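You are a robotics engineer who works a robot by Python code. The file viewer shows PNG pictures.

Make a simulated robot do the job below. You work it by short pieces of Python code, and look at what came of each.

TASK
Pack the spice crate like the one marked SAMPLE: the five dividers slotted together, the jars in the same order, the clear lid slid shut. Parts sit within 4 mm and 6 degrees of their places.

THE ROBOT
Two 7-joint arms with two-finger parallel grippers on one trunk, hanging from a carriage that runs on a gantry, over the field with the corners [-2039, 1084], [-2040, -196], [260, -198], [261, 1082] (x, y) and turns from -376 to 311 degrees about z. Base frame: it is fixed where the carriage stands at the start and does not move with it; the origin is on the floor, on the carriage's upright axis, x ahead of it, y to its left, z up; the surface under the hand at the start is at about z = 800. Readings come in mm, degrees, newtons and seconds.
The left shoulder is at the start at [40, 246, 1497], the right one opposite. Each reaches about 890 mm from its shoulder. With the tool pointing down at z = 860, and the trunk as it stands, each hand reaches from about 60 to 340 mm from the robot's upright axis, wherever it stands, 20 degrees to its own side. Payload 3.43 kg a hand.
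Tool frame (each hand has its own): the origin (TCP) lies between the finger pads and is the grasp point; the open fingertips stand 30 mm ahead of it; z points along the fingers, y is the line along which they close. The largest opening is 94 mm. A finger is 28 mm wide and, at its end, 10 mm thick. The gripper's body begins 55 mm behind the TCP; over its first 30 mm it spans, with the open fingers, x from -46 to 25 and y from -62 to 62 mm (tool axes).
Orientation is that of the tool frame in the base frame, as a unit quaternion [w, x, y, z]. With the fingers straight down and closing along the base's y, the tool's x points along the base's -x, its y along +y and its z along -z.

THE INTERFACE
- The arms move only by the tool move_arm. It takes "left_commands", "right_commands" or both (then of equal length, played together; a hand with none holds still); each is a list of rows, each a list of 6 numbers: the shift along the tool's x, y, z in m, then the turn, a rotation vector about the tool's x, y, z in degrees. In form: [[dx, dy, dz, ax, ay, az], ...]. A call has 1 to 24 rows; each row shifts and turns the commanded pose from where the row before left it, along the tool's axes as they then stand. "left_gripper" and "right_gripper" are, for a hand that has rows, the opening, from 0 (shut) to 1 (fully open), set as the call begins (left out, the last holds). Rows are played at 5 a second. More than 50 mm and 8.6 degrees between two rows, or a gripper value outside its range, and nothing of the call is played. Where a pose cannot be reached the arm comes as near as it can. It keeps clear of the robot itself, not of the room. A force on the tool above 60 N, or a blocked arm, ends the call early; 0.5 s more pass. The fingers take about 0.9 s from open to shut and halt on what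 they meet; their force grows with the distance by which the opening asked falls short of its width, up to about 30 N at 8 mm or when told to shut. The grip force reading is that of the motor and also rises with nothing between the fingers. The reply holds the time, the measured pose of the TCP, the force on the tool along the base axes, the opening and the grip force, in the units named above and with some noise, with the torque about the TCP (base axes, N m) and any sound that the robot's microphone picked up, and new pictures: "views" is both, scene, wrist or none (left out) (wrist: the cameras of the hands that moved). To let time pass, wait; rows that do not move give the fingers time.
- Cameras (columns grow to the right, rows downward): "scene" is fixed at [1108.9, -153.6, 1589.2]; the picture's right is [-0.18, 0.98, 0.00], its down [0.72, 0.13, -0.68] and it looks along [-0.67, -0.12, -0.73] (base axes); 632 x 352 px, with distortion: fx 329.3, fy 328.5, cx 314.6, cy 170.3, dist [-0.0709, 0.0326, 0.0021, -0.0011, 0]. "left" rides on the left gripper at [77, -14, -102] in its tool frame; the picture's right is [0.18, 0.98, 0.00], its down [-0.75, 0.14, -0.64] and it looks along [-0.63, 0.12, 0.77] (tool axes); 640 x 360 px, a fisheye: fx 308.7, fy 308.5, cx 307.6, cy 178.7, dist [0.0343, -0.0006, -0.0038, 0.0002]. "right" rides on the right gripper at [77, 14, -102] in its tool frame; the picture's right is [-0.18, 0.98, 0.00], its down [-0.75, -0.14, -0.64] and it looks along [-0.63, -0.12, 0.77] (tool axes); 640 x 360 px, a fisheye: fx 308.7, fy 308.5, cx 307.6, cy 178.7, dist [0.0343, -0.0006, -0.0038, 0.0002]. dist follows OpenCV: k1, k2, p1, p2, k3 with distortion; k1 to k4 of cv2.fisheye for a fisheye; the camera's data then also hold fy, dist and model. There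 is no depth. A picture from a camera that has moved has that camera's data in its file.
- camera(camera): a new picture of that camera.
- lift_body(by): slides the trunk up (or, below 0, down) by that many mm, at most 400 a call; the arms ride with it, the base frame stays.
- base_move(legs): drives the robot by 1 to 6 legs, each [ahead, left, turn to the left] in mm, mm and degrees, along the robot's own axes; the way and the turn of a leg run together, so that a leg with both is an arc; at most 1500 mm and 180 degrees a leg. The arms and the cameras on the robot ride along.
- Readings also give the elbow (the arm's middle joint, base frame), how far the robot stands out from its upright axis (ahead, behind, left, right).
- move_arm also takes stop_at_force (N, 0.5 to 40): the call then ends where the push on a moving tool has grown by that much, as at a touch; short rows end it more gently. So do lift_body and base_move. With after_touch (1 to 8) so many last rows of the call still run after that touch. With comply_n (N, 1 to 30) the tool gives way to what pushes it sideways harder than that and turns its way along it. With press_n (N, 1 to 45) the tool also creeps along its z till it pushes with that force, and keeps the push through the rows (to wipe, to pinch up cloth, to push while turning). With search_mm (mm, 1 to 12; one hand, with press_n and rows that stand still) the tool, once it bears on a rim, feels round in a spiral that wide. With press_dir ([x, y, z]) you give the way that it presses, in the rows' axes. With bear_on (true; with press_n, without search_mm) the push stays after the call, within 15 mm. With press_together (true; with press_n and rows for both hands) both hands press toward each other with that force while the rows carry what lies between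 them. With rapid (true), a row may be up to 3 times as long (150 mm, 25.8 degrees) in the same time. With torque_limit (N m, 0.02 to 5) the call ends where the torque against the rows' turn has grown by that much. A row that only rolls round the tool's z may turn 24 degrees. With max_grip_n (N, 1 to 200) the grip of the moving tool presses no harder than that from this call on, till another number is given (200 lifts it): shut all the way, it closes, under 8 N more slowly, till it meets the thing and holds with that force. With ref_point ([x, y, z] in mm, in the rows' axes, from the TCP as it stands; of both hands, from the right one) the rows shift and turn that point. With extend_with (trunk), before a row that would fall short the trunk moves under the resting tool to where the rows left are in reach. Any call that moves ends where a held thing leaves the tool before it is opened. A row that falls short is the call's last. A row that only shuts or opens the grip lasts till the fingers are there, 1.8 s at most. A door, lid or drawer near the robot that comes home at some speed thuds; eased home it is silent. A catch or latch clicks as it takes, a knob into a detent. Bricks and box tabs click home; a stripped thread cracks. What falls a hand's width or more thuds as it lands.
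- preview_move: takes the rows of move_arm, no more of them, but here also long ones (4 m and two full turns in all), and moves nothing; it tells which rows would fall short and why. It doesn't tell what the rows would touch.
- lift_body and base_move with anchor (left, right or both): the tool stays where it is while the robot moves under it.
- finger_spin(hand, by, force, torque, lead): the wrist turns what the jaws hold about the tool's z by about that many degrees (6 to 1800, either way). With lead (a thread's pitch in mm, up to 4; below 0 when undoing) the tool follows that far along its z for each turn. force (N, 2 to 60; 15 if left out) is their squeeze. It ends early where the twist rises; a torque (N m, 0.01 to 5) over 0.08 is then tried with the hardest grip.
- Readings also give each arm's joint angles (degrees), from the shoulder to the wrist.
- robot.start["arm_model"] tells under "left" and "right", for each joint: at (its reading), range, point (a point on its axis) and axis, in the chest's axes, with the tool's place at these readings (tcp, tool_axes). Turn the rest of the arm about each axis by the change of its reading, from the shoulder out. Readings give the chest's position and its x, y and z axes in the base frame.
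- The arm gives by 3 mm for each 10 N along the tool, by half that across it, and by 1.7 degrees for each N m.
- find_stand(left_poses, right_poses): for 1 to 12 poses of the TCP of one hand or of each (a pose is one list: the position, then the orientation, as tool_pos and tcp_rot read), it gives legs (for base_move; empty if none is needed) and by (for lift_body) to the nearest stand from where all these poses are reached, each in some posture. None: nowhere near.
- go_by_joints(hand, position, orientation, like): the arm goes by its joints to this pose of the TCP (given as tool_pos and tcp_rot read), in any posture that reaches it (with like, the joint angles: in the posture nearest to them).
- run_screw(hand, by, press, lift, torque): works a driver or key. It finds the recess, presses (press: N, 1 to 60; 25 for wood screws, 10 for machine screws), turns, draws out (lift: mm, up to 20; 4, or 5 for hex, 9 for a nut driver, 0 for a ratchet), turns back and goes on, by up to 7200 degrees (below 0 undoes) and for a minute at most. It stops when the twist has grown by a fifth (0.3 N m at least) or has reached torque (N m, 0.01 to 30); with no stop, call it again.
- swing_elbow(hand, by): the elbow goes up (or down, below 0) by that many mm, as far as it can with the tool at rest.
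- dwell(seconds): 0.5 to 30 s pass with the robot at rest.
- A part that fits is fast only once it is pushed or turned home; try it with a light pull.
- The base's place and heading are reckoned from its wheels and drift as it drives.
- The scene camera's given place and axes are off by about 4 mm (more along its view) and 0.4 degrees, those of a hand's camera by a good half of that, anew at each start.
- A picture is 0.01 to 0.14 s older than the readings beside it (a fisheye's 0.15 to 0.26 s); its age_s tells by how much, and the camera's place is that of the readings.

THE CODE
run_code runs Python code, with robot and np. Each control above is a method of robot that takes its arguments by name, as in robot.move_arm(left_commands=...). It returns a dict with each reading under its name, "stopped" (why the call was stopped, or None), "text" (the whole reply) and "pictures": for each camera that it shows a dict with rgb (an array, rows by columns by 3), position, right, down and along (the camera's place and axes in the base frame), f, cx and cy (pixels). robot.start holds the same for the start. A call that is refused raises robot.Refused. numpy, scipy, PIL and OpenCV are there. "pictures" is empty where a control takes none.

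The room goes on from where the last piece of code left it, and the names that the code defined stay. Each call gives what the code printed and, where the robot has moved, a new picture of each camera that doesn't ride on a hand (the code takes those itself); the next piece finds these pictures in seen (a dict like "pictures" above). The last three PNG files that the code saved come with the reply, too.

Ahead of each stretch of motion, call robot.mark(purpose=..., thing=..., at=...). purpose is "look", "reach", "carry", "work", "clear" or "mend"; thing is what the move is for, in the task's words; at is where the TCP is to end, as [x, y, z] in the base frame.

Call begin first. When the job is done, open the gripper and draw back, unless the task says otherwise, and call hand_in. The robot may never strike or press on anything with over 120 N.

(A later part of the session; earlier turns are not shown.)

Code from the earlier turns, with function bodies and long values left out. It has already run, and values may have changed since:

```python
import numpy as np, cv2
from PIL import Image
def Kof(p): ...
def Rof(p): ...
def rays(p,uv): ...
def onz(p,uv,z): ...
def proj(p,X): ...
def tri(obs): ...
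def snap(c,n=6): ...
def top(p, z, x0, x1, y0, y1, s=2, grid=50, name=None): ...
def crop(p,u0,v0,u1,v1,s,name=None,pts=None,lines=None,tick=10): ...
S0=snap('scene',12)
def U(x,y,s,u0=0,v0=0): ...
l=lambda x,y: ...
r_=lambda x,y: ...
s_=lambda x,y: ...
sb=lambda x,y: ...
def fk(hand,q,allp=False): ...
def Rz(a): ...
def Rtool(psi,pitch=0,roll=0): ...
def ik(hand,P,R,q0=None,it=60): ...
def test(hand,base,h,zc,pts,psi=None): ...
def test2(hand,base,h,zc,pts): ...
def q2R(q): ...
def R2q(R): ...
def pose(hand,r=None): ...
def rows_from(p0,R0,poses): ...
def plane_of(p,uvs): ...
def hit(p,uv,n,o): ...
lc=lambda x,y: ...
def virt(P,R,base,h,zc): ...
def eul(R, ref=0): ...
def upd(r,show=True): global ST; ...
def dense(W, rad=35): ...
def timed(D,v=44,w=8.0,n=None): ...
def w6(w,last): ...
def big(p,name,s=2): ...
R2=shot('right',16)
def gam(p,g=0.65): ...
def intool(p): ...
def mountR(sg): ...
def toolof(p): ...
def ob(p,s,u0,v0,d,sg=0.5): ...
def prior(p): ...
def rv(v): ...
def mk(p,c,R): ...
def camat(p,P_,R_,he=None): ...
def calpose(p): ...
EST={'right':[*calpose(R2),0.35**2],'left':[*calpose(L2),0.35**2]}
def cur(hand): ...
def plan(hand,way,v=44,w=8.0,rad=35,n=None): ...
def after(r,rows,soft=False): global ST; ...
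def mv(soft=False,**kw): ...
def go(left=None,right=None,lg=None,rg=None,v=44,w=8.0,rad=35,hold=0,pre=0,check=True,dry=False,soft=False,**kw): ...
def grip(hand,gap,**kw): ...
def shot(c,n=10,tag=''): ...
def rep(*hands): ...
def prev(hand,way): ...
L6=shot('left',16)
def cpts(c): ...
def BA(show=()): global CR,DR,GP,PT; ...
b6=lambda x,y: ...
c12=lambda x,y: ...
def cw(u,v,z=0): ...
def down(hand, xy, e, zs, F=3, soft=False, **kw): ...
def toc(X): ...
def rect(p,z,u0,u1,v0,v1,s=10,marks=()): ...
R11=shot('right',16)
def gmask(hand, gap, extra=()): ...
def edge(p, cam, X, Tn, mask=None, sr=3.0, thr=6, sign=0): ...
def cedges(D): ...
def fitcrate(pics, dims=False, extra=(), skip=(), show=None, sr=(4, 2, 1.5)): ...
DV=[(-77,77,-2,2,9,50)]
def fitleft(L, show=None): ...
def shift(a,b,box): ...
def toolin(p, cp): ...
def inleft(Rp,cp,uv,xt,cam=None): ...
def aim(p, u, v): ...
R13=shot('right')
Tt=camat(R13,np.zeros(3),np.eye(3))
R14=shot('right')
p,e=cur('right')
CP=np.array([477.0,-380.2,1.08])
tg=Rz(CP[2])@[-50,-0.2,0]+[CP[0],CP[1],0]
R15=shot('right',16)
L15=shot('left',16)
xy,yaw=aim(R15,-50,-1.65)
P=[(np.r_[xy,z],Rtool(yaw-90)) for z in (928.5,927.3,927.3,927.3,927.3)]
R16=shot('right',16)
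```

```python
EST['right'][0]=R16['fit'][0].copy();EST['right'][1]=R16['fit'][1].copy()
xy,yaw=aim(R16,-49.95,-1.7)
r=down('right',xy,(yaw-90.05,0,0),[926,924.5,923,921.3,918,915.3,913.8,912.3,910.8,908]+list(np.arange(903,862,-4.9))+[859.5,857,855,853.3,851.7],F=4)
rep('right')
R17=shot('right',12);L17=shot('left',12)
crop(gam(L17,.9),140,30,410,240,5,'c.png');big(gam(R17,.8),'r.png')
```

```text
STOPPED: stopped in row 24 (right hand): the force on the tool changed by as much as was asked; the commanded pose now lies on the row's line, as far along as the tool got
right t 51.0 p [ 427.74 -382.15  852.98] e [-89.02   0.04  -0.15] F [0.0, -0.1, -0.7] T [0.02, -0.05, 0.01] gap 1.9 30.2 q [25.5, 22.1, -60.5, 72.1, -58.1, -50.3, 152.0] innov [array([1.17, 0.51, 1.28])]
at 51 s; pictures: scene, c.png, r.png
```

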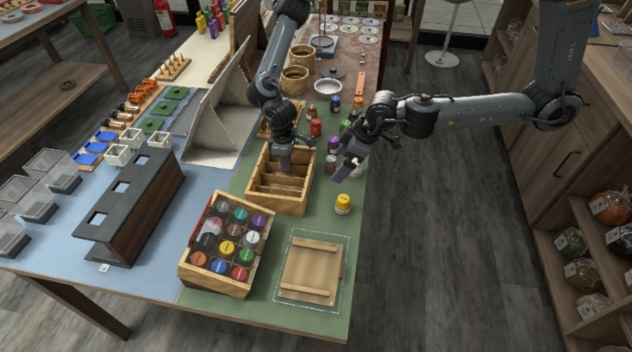

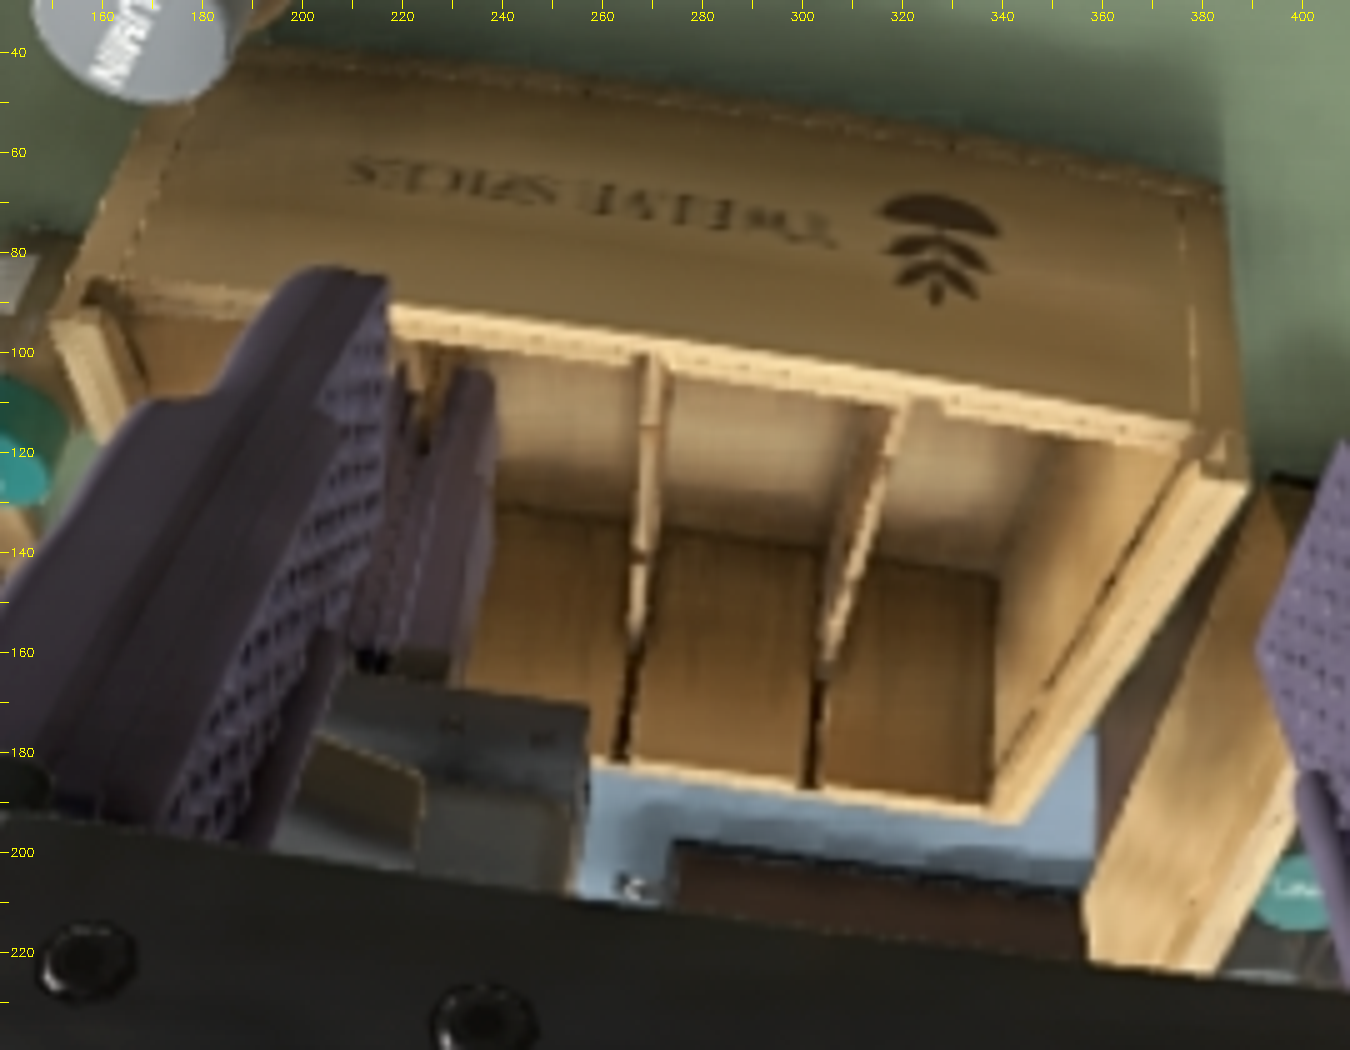

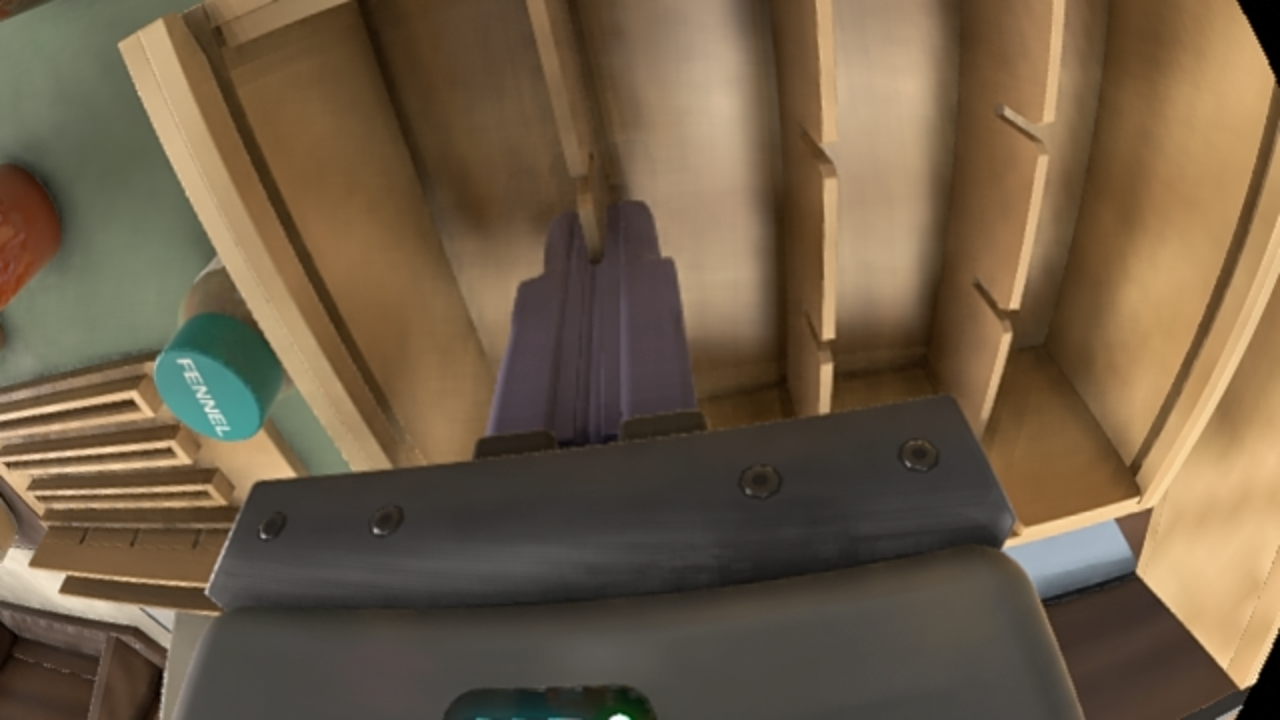

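```python
Sc=S0['cal'];print('panel top',hit(Sc,U(245,345,8,170,60),np.array([1.,0,0]),np.array([440,0,0])))
print('gusset tip',onz(R13['cal'],[U(226,149,2)],803),onz(R2['cal'],[U(250,155,2)],803))
p,e=cur('right')
robot.mark(purpose='clear',thing='third short divider',at=[p[0],p[1],925])
grip('right',19)
p,e=cur('right')
robot.mark(purpose='reach',thing='first long divider',at=[130.3,-496.8,855.3])
go(right=[(p[0],p[1],930,e[0]),(129.3,-497.2,925,0),(129.3,-497.2,855.3,0)],rad=[22,30],hold=3)
rep('right')
R18=shot('right')
Tt=camat(R18,np.zeros(3),np.eye(3))
crop(gam(R18),140,0,380,230,5,'a.png',pts=proj(Tt,[[25,0,10],[60,0,10],[-25,0,10],[25,1.5,30],[-25,1.5,30]]))
big(gam(R18,.7),'r.png')
```

```text
panel top [ 440.   -608.95 1056.8 ]
gusset tip [[ 109.83 -571.6   803.  ]] [[ 110.13 -573.95  803.  ]]
right t 55.7 p [ 127.31 -495.36  857.51] e [-0.47  0.01  0.16] F [-0.7, 0.7, 0.2] T [0.03, 0.0, -0.01] gap 19.2 0.1 q [8.3, 64.2, -61.8, 91.7, -37.8, -27.0, 50.3] innov [array([-1.99,  1.84,  2.21])]
at 56 s; pictures: scene, a.png, r.png
```

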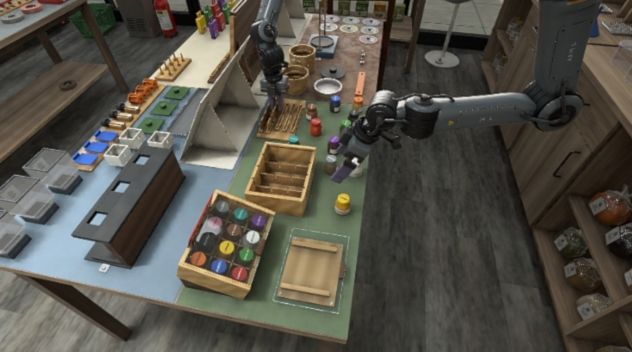

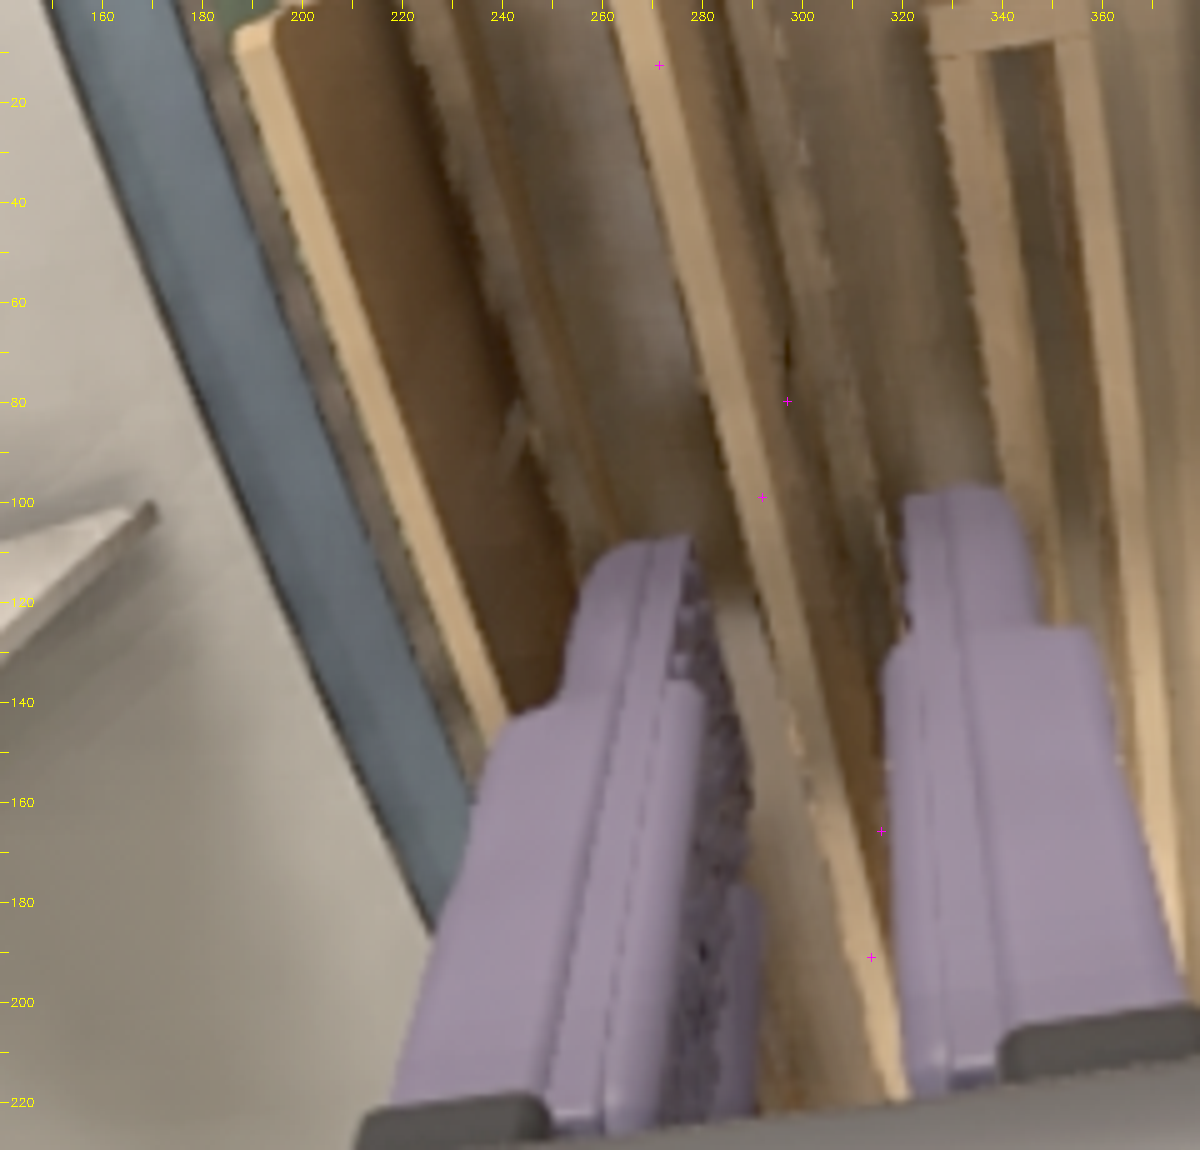

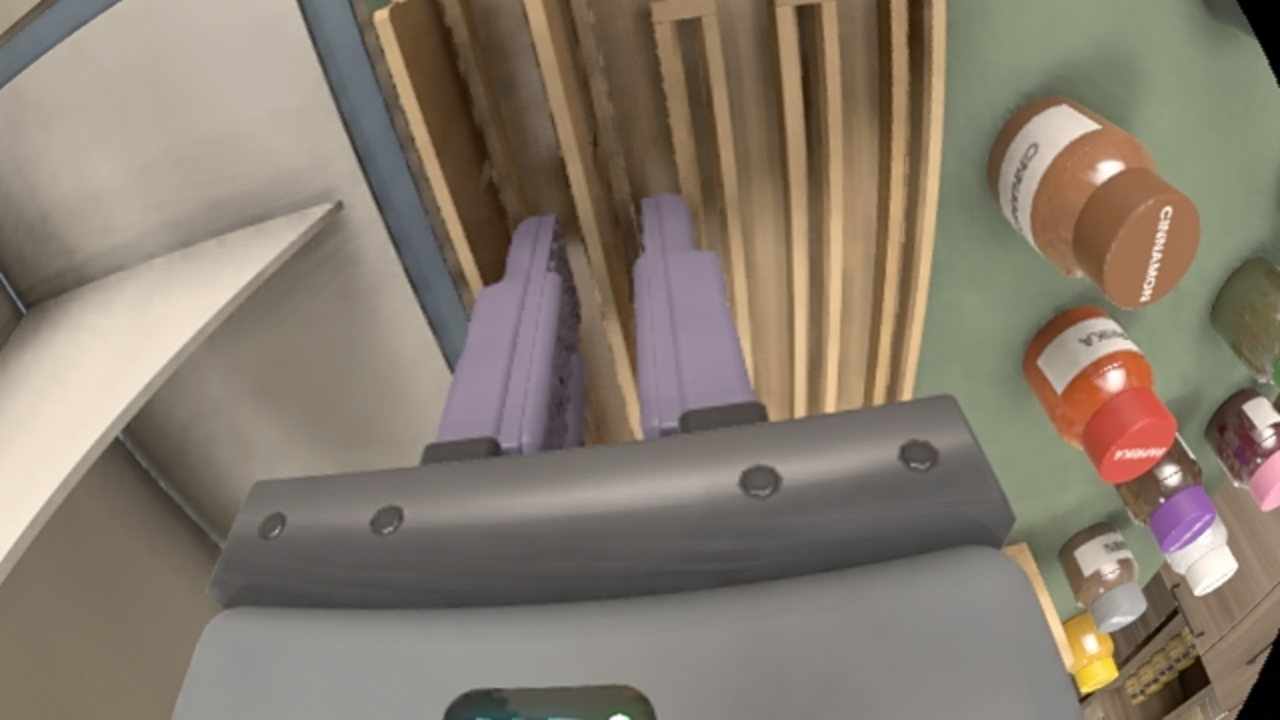

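```python
grip('right',0);rep('right')
R19=shot('right')
p,e=cur('right')
CP=np.array([477.2,-380.1,1.1])
def cwp(u,v): return (Rz(CP[2])@[u,v,0]+[CP[0],CP[1],0])[:2]
tg=cwp(p[0]-155.5,-24.7)
robot.mark(purpose='carry',thing='first long divider',at=[tg[0],tg[1],857])
go(right=[(p[0],p[1]+2,947,e[0]),(tg[0],tg[1],947,CP[2]),(tg[0],tg[1],934,CP[2])],rad=[28,20],hold=4,v=40)
rep('right')
R20=shot('right',16);L20=shot('left',16)
DL=[(-127,72,-2,2,11,53)]
fitcrate([R20],extra=DL,show='a.png')
big(gam(R20,.8),'r.png')
crop(gam(L20,.8),180,90,380,230,7,'c.png')
```

```text
right t 56.5 p [ 127.3  -495.45  857.53] e [-0.47  0.02  0.17] F [-0.8, -0.9, 1.1] T [0.0, 0.03, -0.02] gap 1.9 30.1 q [8.3, 64.2, -61.8, 91.7, -37.9, -27.0, 50.3] innov [array([-0.02, -0.16,  0.04])]
right t 60.0 p [ 451.28 -405.7   933.83] e [ 1.06  0.03 -0.12] F [-0.2, -0.2, -0.5] T [0.03, 0.0, 0.0] gap 2.1 29.5 q [41.4, 25.3, -72.2, 80.0, -73.5, -40.4, 85.2] innov [array([ 2.01, -0.41, -0.2 ])]
t 60.0 crate [ 477.19 -379.15    0.99   -1.24   -0.02    0.02] sd [5.   0.15 0.06] tool in crate [-26.37 -26.1  932.58] [ 0.06  0.05 -0.1 ] {'Bo': (32, -0.01), 'Bi': (26, -0.03), 'Fo': (37, 0.05), 'Fi': (37, -0.01)}
at 60 s; pictures: scene, a.png, r.png, c.png
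```

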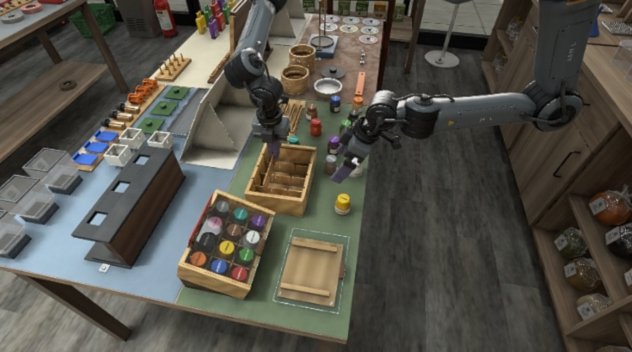

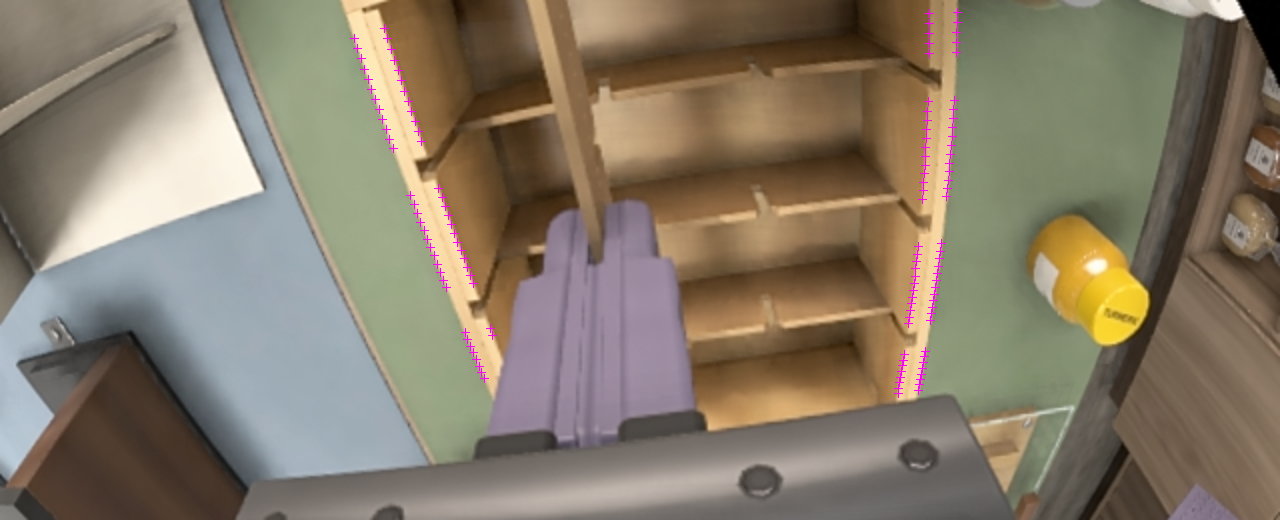

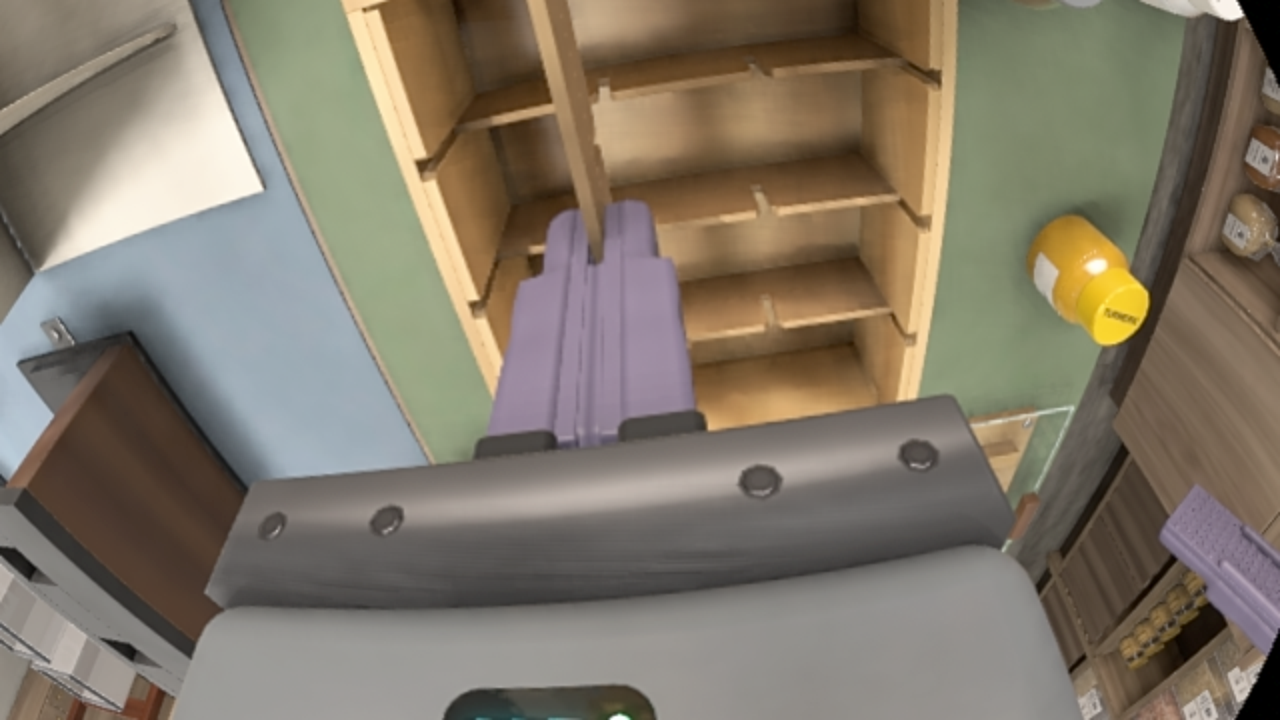

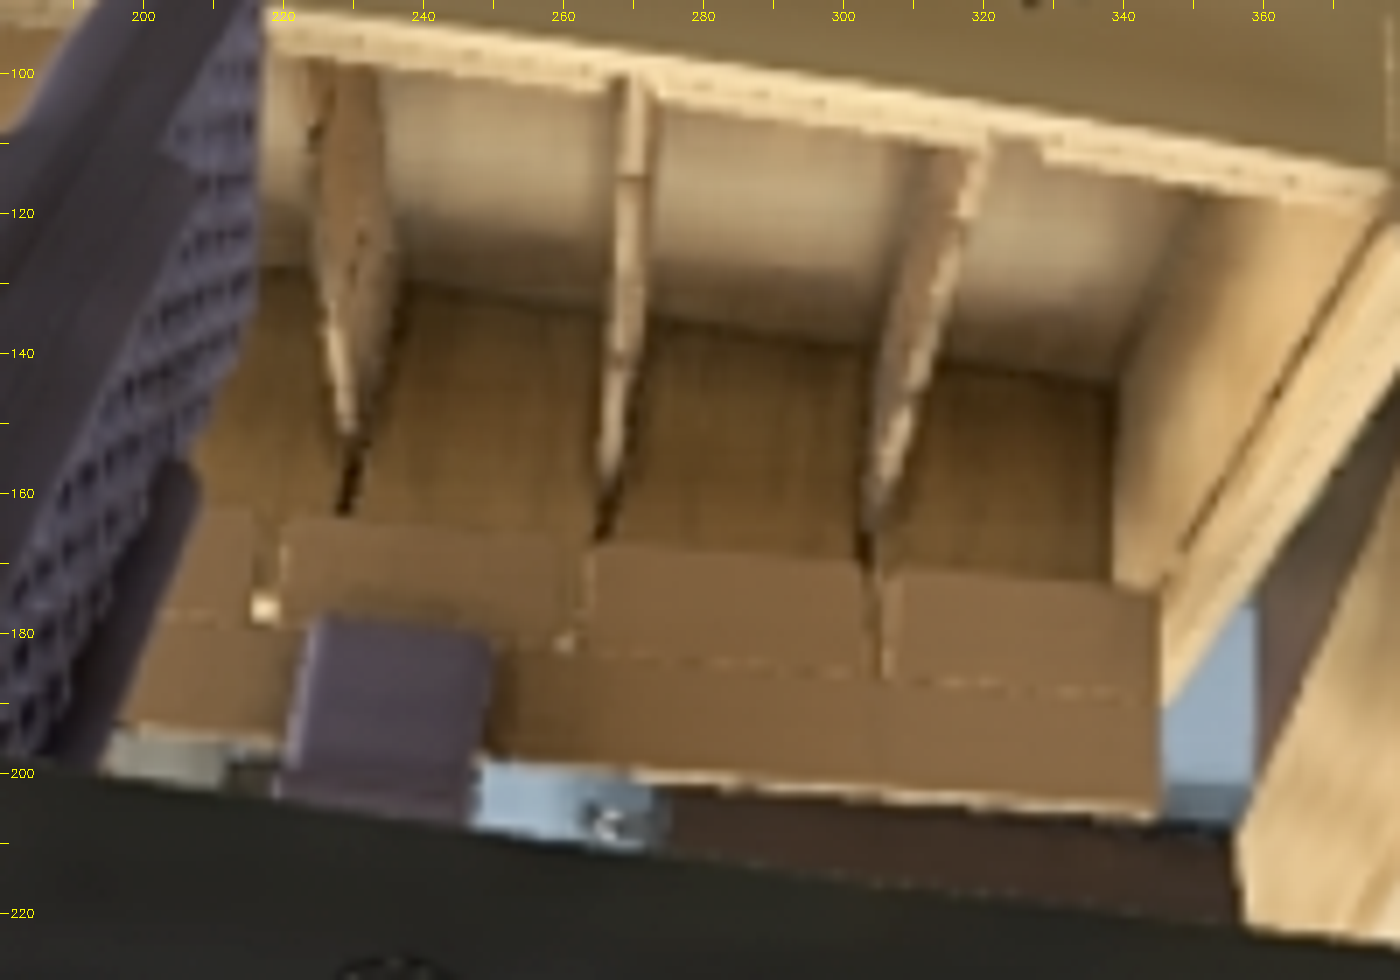

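```python
def rectp(p,cp,O,ex,ey,a0,a1,b0,b1,s=6,g=.8,marks=()):
    As=np.arange(a0,a1,1/s);Bs=np.arange(b0,b1,1/s);AA,BB=np.meshgrid(As,Bs)
    X=(np.array(O,float)+AA.reshape(-1,1)*np.array(ex)+BB.reshape(-1,1)*np.array(ey))@Rz(cp[2]).T+[cp[0],cp[1],0]
    uv=proj(p['cal'],X).astype(np.float32)
    im=cv2.remap(gam(p,g)['rgb'],uv[:,0].reshape(AA.shape),uv[:,1].reshape(AA.shape),cv2.INTER_CUBIC)
    for u in np.arange(np.ceil(a0/5)*5,a1,5):
        c=int(round((u-a0)*s));cv2.line(im,(c,0),(c,8),(255,255,0),1)
        if u%10==0: cv2.putText(im,str(int(u)),(c-10,20),0,0.4,(255,255,0),1)
    for v in np.arange(np.ceil(b0/5)*5,b1,5):
        c=int(round((v-b0)*s));cv2.line(im,(0,c),(8,c),(255,255,0),1)
        if v%10==0: cv2.putText(im,str(int(v)),(10,c+4),0,0.4,(255,255,0),1)
    for u,v in marks: cv2.drawMarker(im,(int(round((u-a0)*s)),int(round((v-b0)*s))),(255,0,255),cv2.MARKER_CROSS,9,1)
    return im
for nm,box in dict(logo=(310,62,348,96),cumin=(150,15,190,50),lid=(500,0,540,40)).items(): print(nm,shift(L6,L20,box))
L20['cal']=L6['cal'];cpL=(477.6,-380.2,1.06)
a=rectp(L20,cpL,(0,-24.6,0),(1,0,0),(0,0,1),-70,110,870,930,7,marks=[(-50,880),(0,880),(50,880),(-50,900),(0,900),(50,900),(97,900)])
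b=rectp(L20,cpL,(0,0,845),(1,0,0),(0,-1,0),-70,110,-40,45,7,marks=[(u,v) for u in (-50,0,50) for v in (-25,25,0)])
Image.fromarray(np.vstack([a,b])).save('a.png')
Image.fromarray(rectp(R20,R20['cp'],(0,0,845),(0,1,0),(1,0,0),-80,80,-100,70,7,marks=[(v,u) for u in (-50,0,50) for v in (-25,25)])).save('b.png')
crop(gam(R20,.8),260,20,330,130,10,'c.png',tick=5)
```

```text
logo (array([-1.04,  0.01]), 1.0)
cumin (array([ 0.01, -0.11]), 0.99)
lid (array([0.1 , 0.04]), 0.99)
at 60 s; pictures: a.png, b.png, c.png
```

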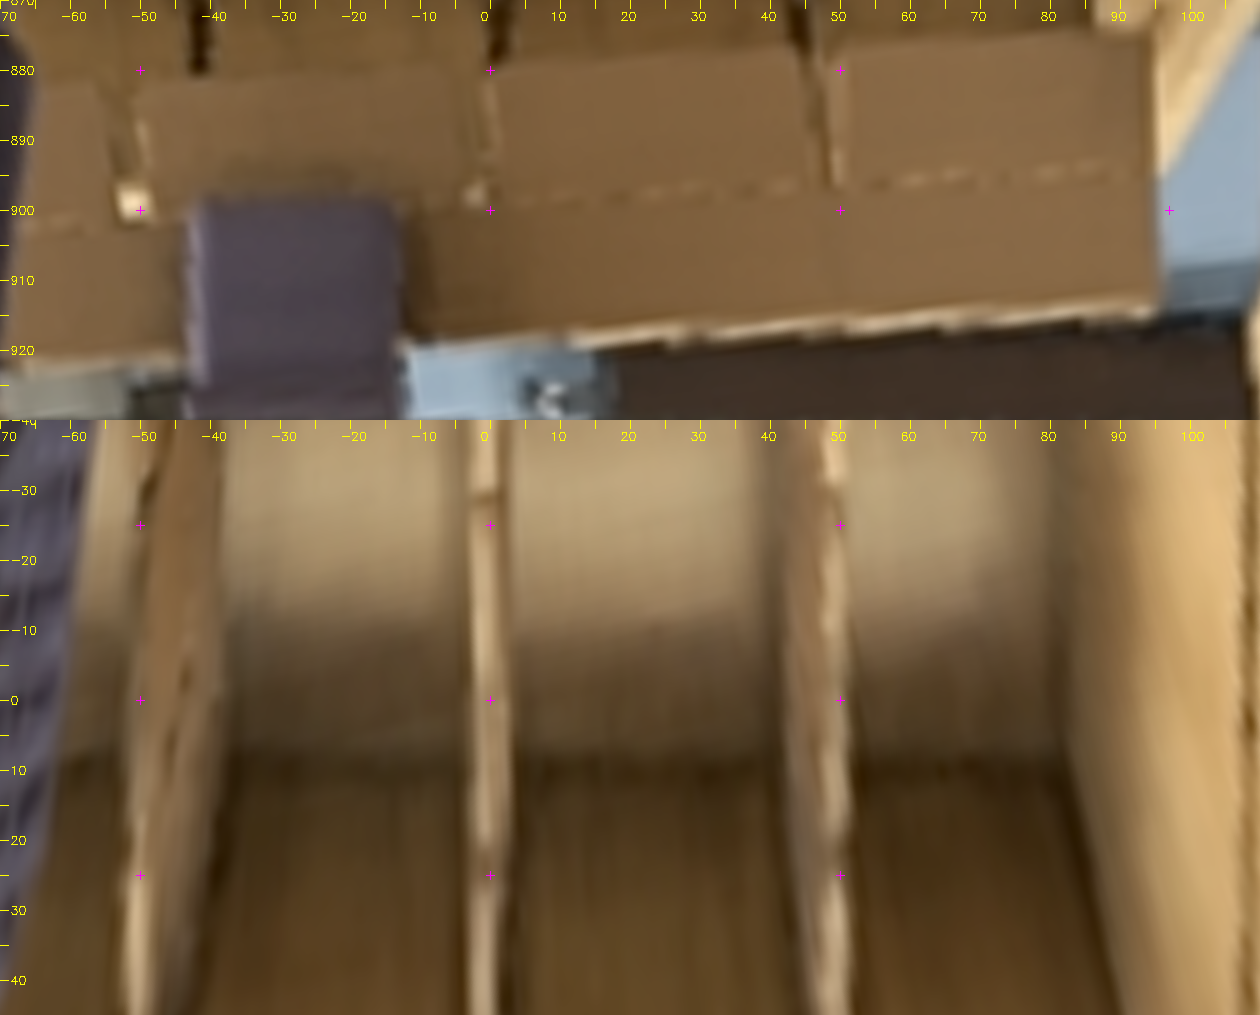

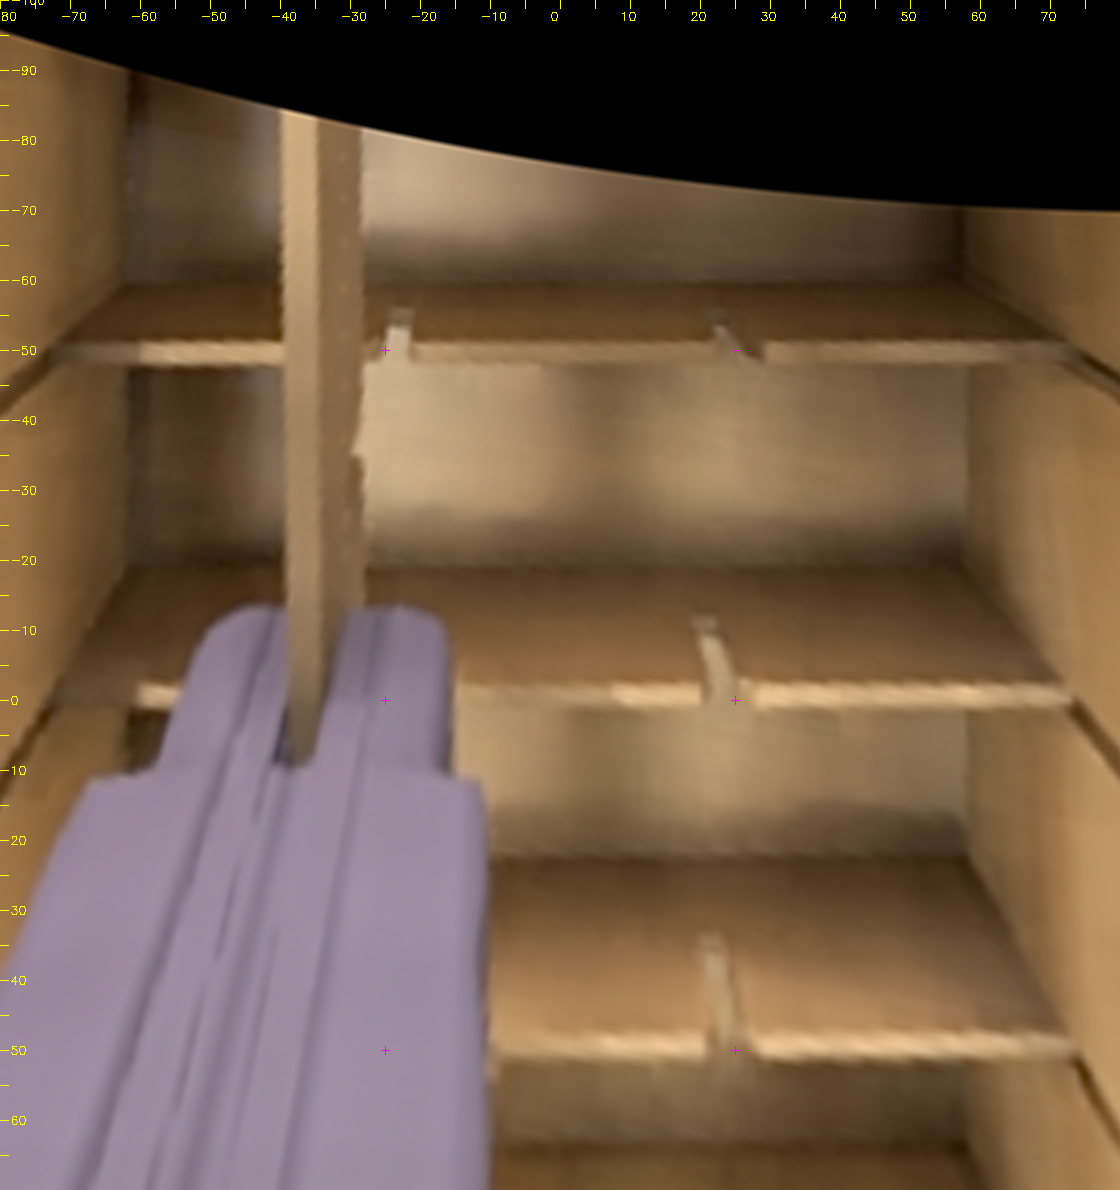

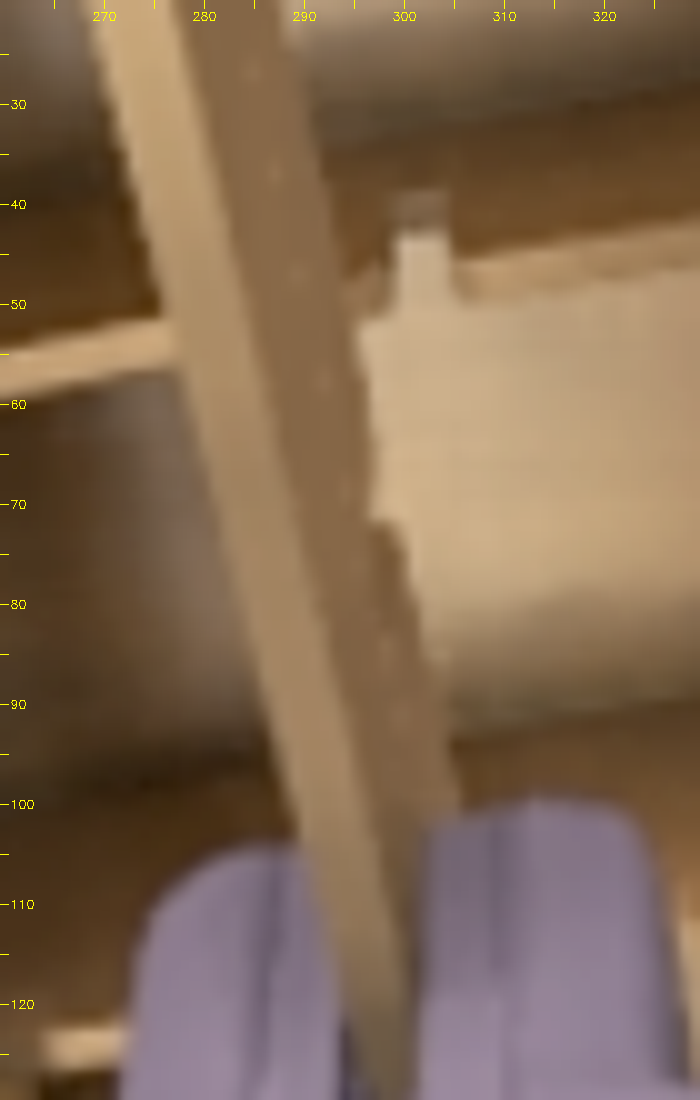

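```python
EST['right'][0]=R20['fit'][0].copy();EST['right'][1]=R20['fit'][1].copy()
xy,yaw=aim(R20,-26.9,-25.2)
P=[(np.r_[xy,931.3],Rtool(yaw+0.05,-3.0))]*5
mv(right_commands=rows_from(*EST['right'][:2],P))
rep('right')
R21=shot('right',16);L21=shot('left',16)
fitcrate([R21],extra=DL)
L21['cal']=L6['cal']
a=rectp(L21,cpL,(0,R21['uvz'][1]+1.5,0),(1,0,0),(0,0,1),-70,110,865,930,7,marks=[(-50,880),(0,880),(50,880),(-50,900),(0,900),(50,900),(97,900)])
b=rectp(L21,cpL,(0,0,845),(1,0,0),(0,-1,0),-70,110,10,45,7,marks=[(u,v) for u in (-50,0,50) for v in (-25,25,0)])
c=rectp(L21,cpL,(0,0,875),(1,0,0),(0,-1,0),-70,110,-20,25,7,marks=[(98.5,0),(108,0)])
Image.fromarray(np.vstack([a,b,c])).save('a.png')
```

```text
right t 61.1 p [ 450.46 -404.24  931.6 ] e [ 1.09 -3.01  0.09] F [-0.1, 0.5, -0.2] T [-0.02, 0.0, 0.02] gap 2.1 29.5 q [40.0, 27.7, -72.1, 83.3, -69.1, -41.0, 83.2] innov [array([-0.51,  1.07,  0.57])]
t 61.1 crate [ 477.19 -379.01    1.     -0.07   -0.01   -0.01] sd [5.   0.15 0.05] tool in crate [-27.16 -24.76 931.53] [ 0.09 -3.02  0.09] {'Bo': (34, 0.03), 'Bi': (28, -0.01), 'Fo': (38, 0.02), 'Fi': (39, -0.05)}
at 61 s; pictures: scene, a.png
```

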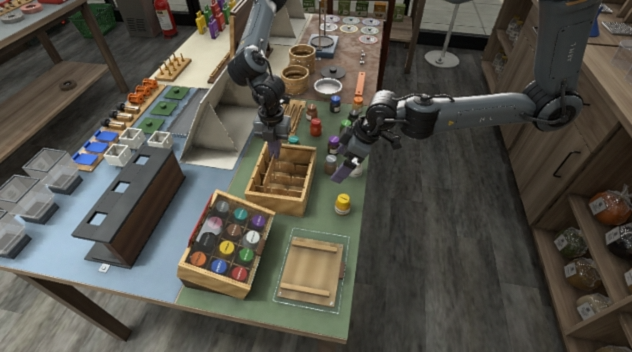

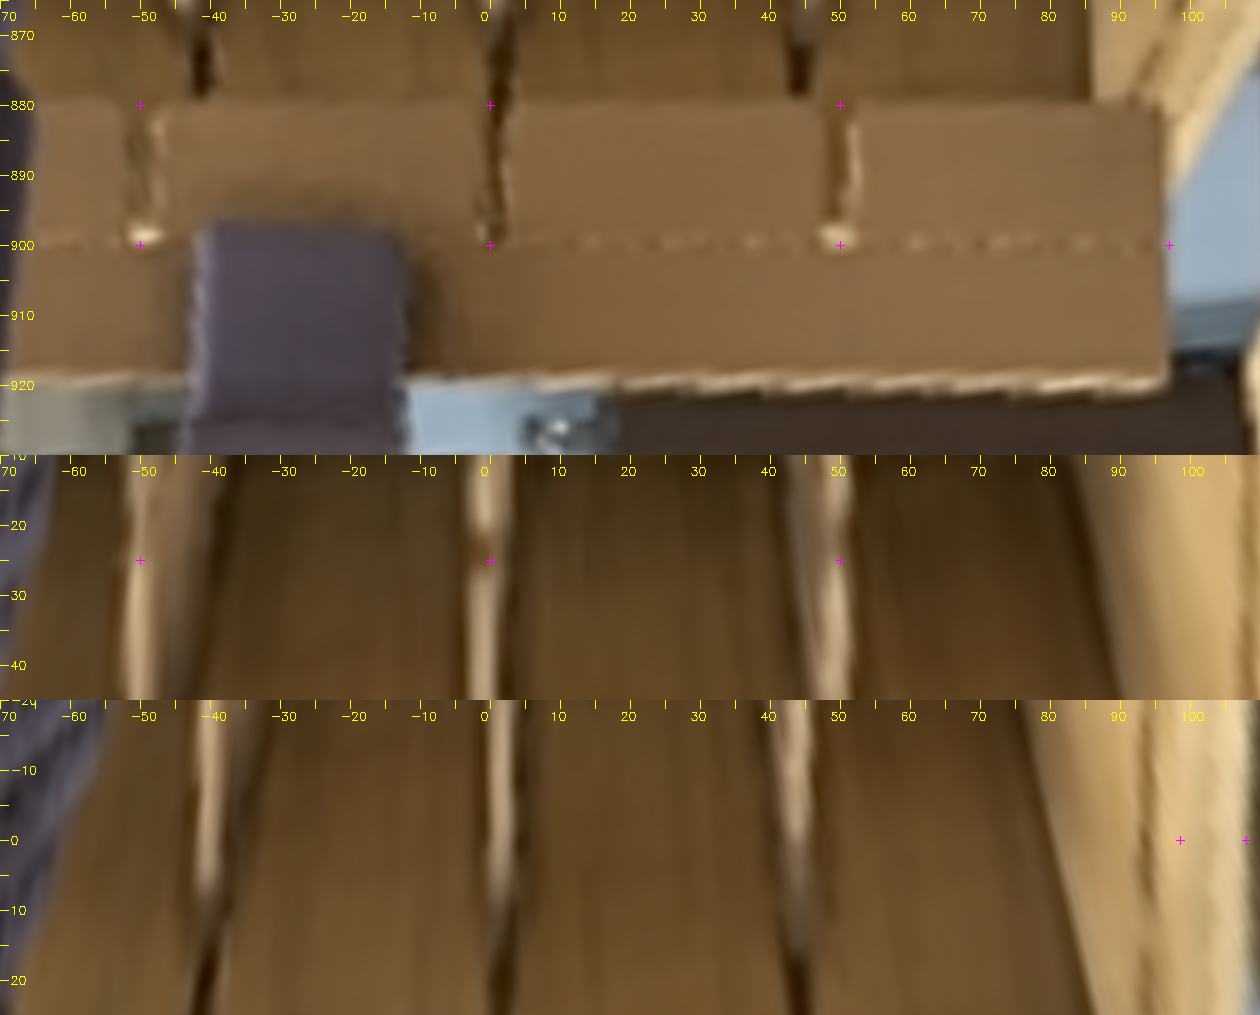

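```python
EST['right'][0]=R21['fit'][0].copy();EST['right'][1]=R21['fit'][1].copy()
xy,yaw=aim(R21,-27.65,-25.15)
r=down('right',xy,(yaw+0.05,-2.95,0),[929.5,927.5,925.8,923,918,913,908,903,899.5,897,895,893,889,884,880,877.5,875.5,873,868.5,864,860.5,858,856,854.2],F=4)
rep('right')
R22=shot('right',12);L22=shot('left',12)
crop(gam(L22,.8),140,30,410,240,5,'c.png');big(gam(R22,.8),'r.png')
```

```text
STOPPED: stopped in row 24 (right hand): the force on the tool changed by as much as was asked; the commanded pose now lies on the row's line, as far along as the tool got
right t 66.5 p [ 448.5  -404.11  857.62] e [ 1.07 -3.    0.09] F [0.4, 0.0, 0.4] T [-0.02, 0.01, 0.0] gap 2.1 30.1 q [37.7, 23.5, -77.7, 69.7, -54.2, -37.5, 70.8] innov [array([-1.48,  0.53,  3.42])]
at 66 s; pictures: scene, c.png, r.png
```

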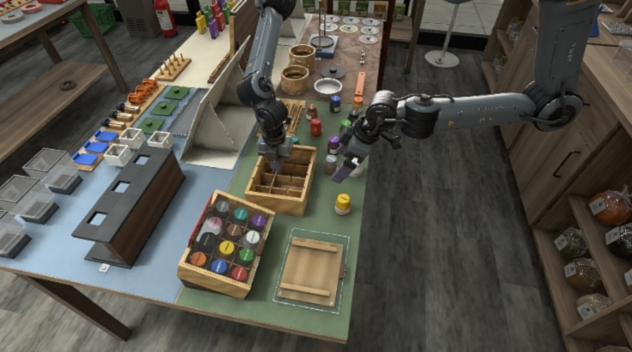

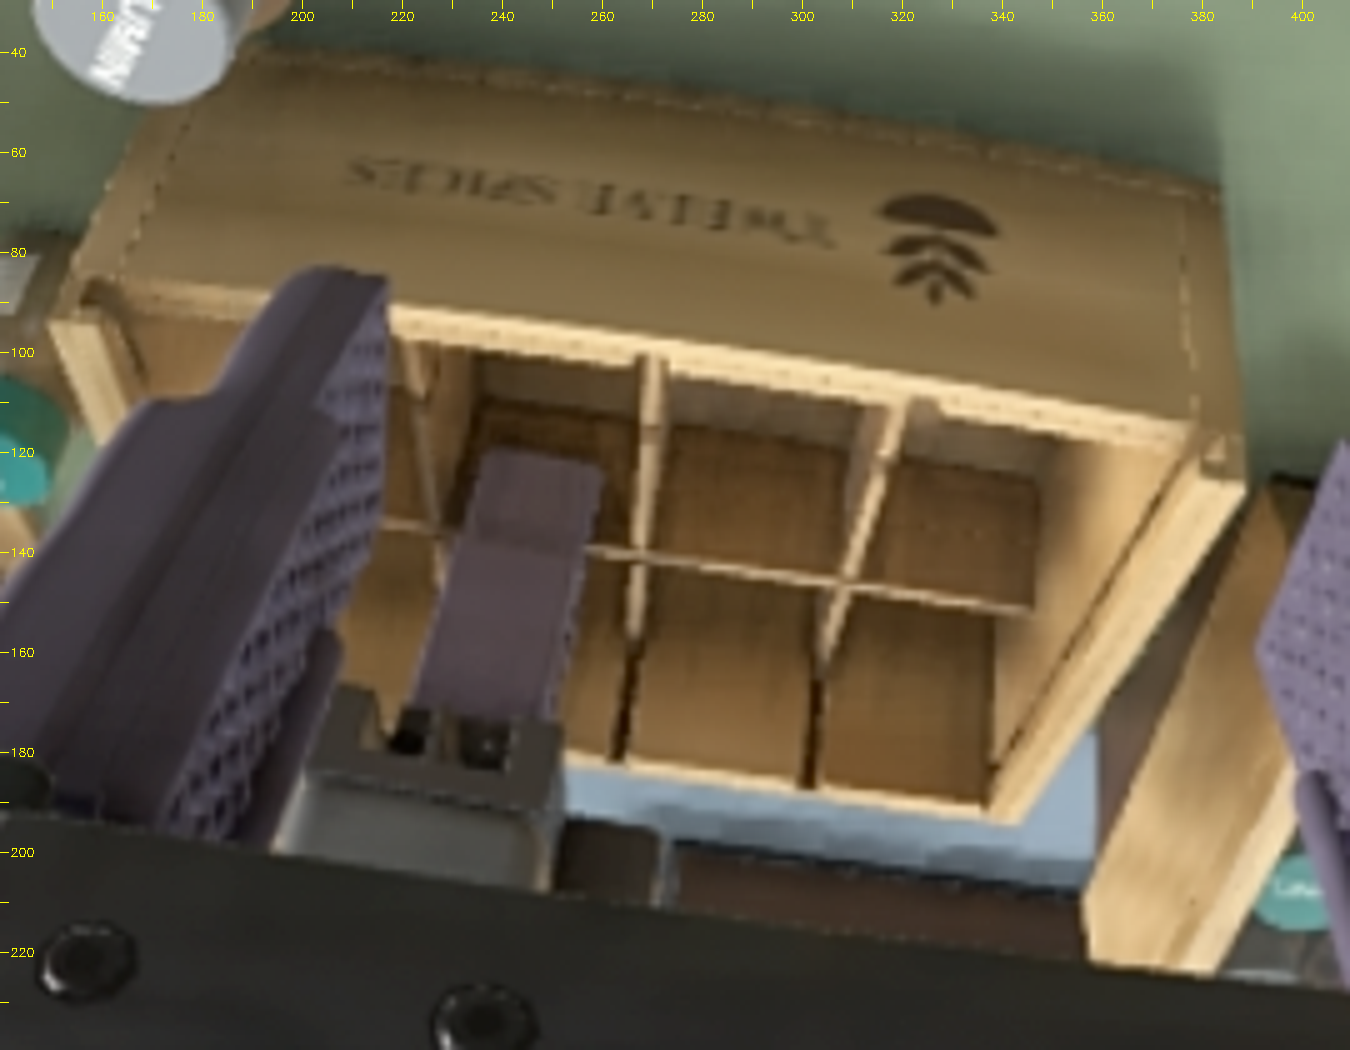

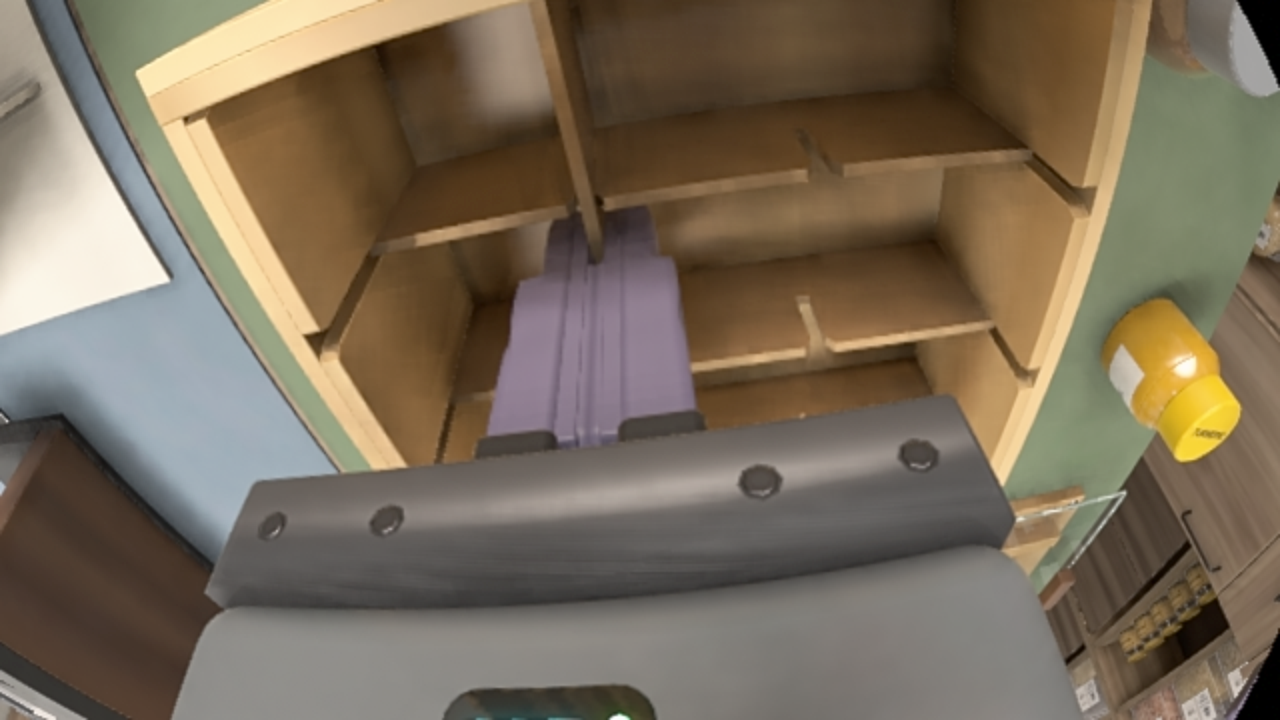

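```python
p,e=cur('right')
robot.mark(purpose='clear',thing='first long divider',at=[p[0],p[1],925])
grip('right',19)
p,e=cur('right')
robot.mark(purpose='reach',thing='second long divider',at=[131,-524.2,853.5])
go(right=[(p[0],p[1],928,*e),(131,-520,920,0),(131,-524.2,885,0),(131,-524.2,853.5,0)],rad=[22,17,10],hold=3)
rep('right')
R23=shot('right')
Tt=camat(R23,np.zeros(3),np.eye(3))
crop(gam(R23),140,0,380,230,5,'a.png',pts=proj(Tt,[[25,0,9],[60,0,9],[-25,0,9],[25,1.5,29],[-25,1.5,29]]))
```

```text
right t 70.6 p [ 132.95 -527.17  853.21] e [ 0.16  0.18 -0.04] F [-0.6, 0.9, -0.7] T [0.01, 0.0, 0.02] gap 18.9 0.0 q [21.7, 64.2, -76.0, 86.4, -37.2, -21.0, 52.5] innov [array([ 1.95, -2.97, -0.29])]
at 71 s; pictures: scene, a.png
```

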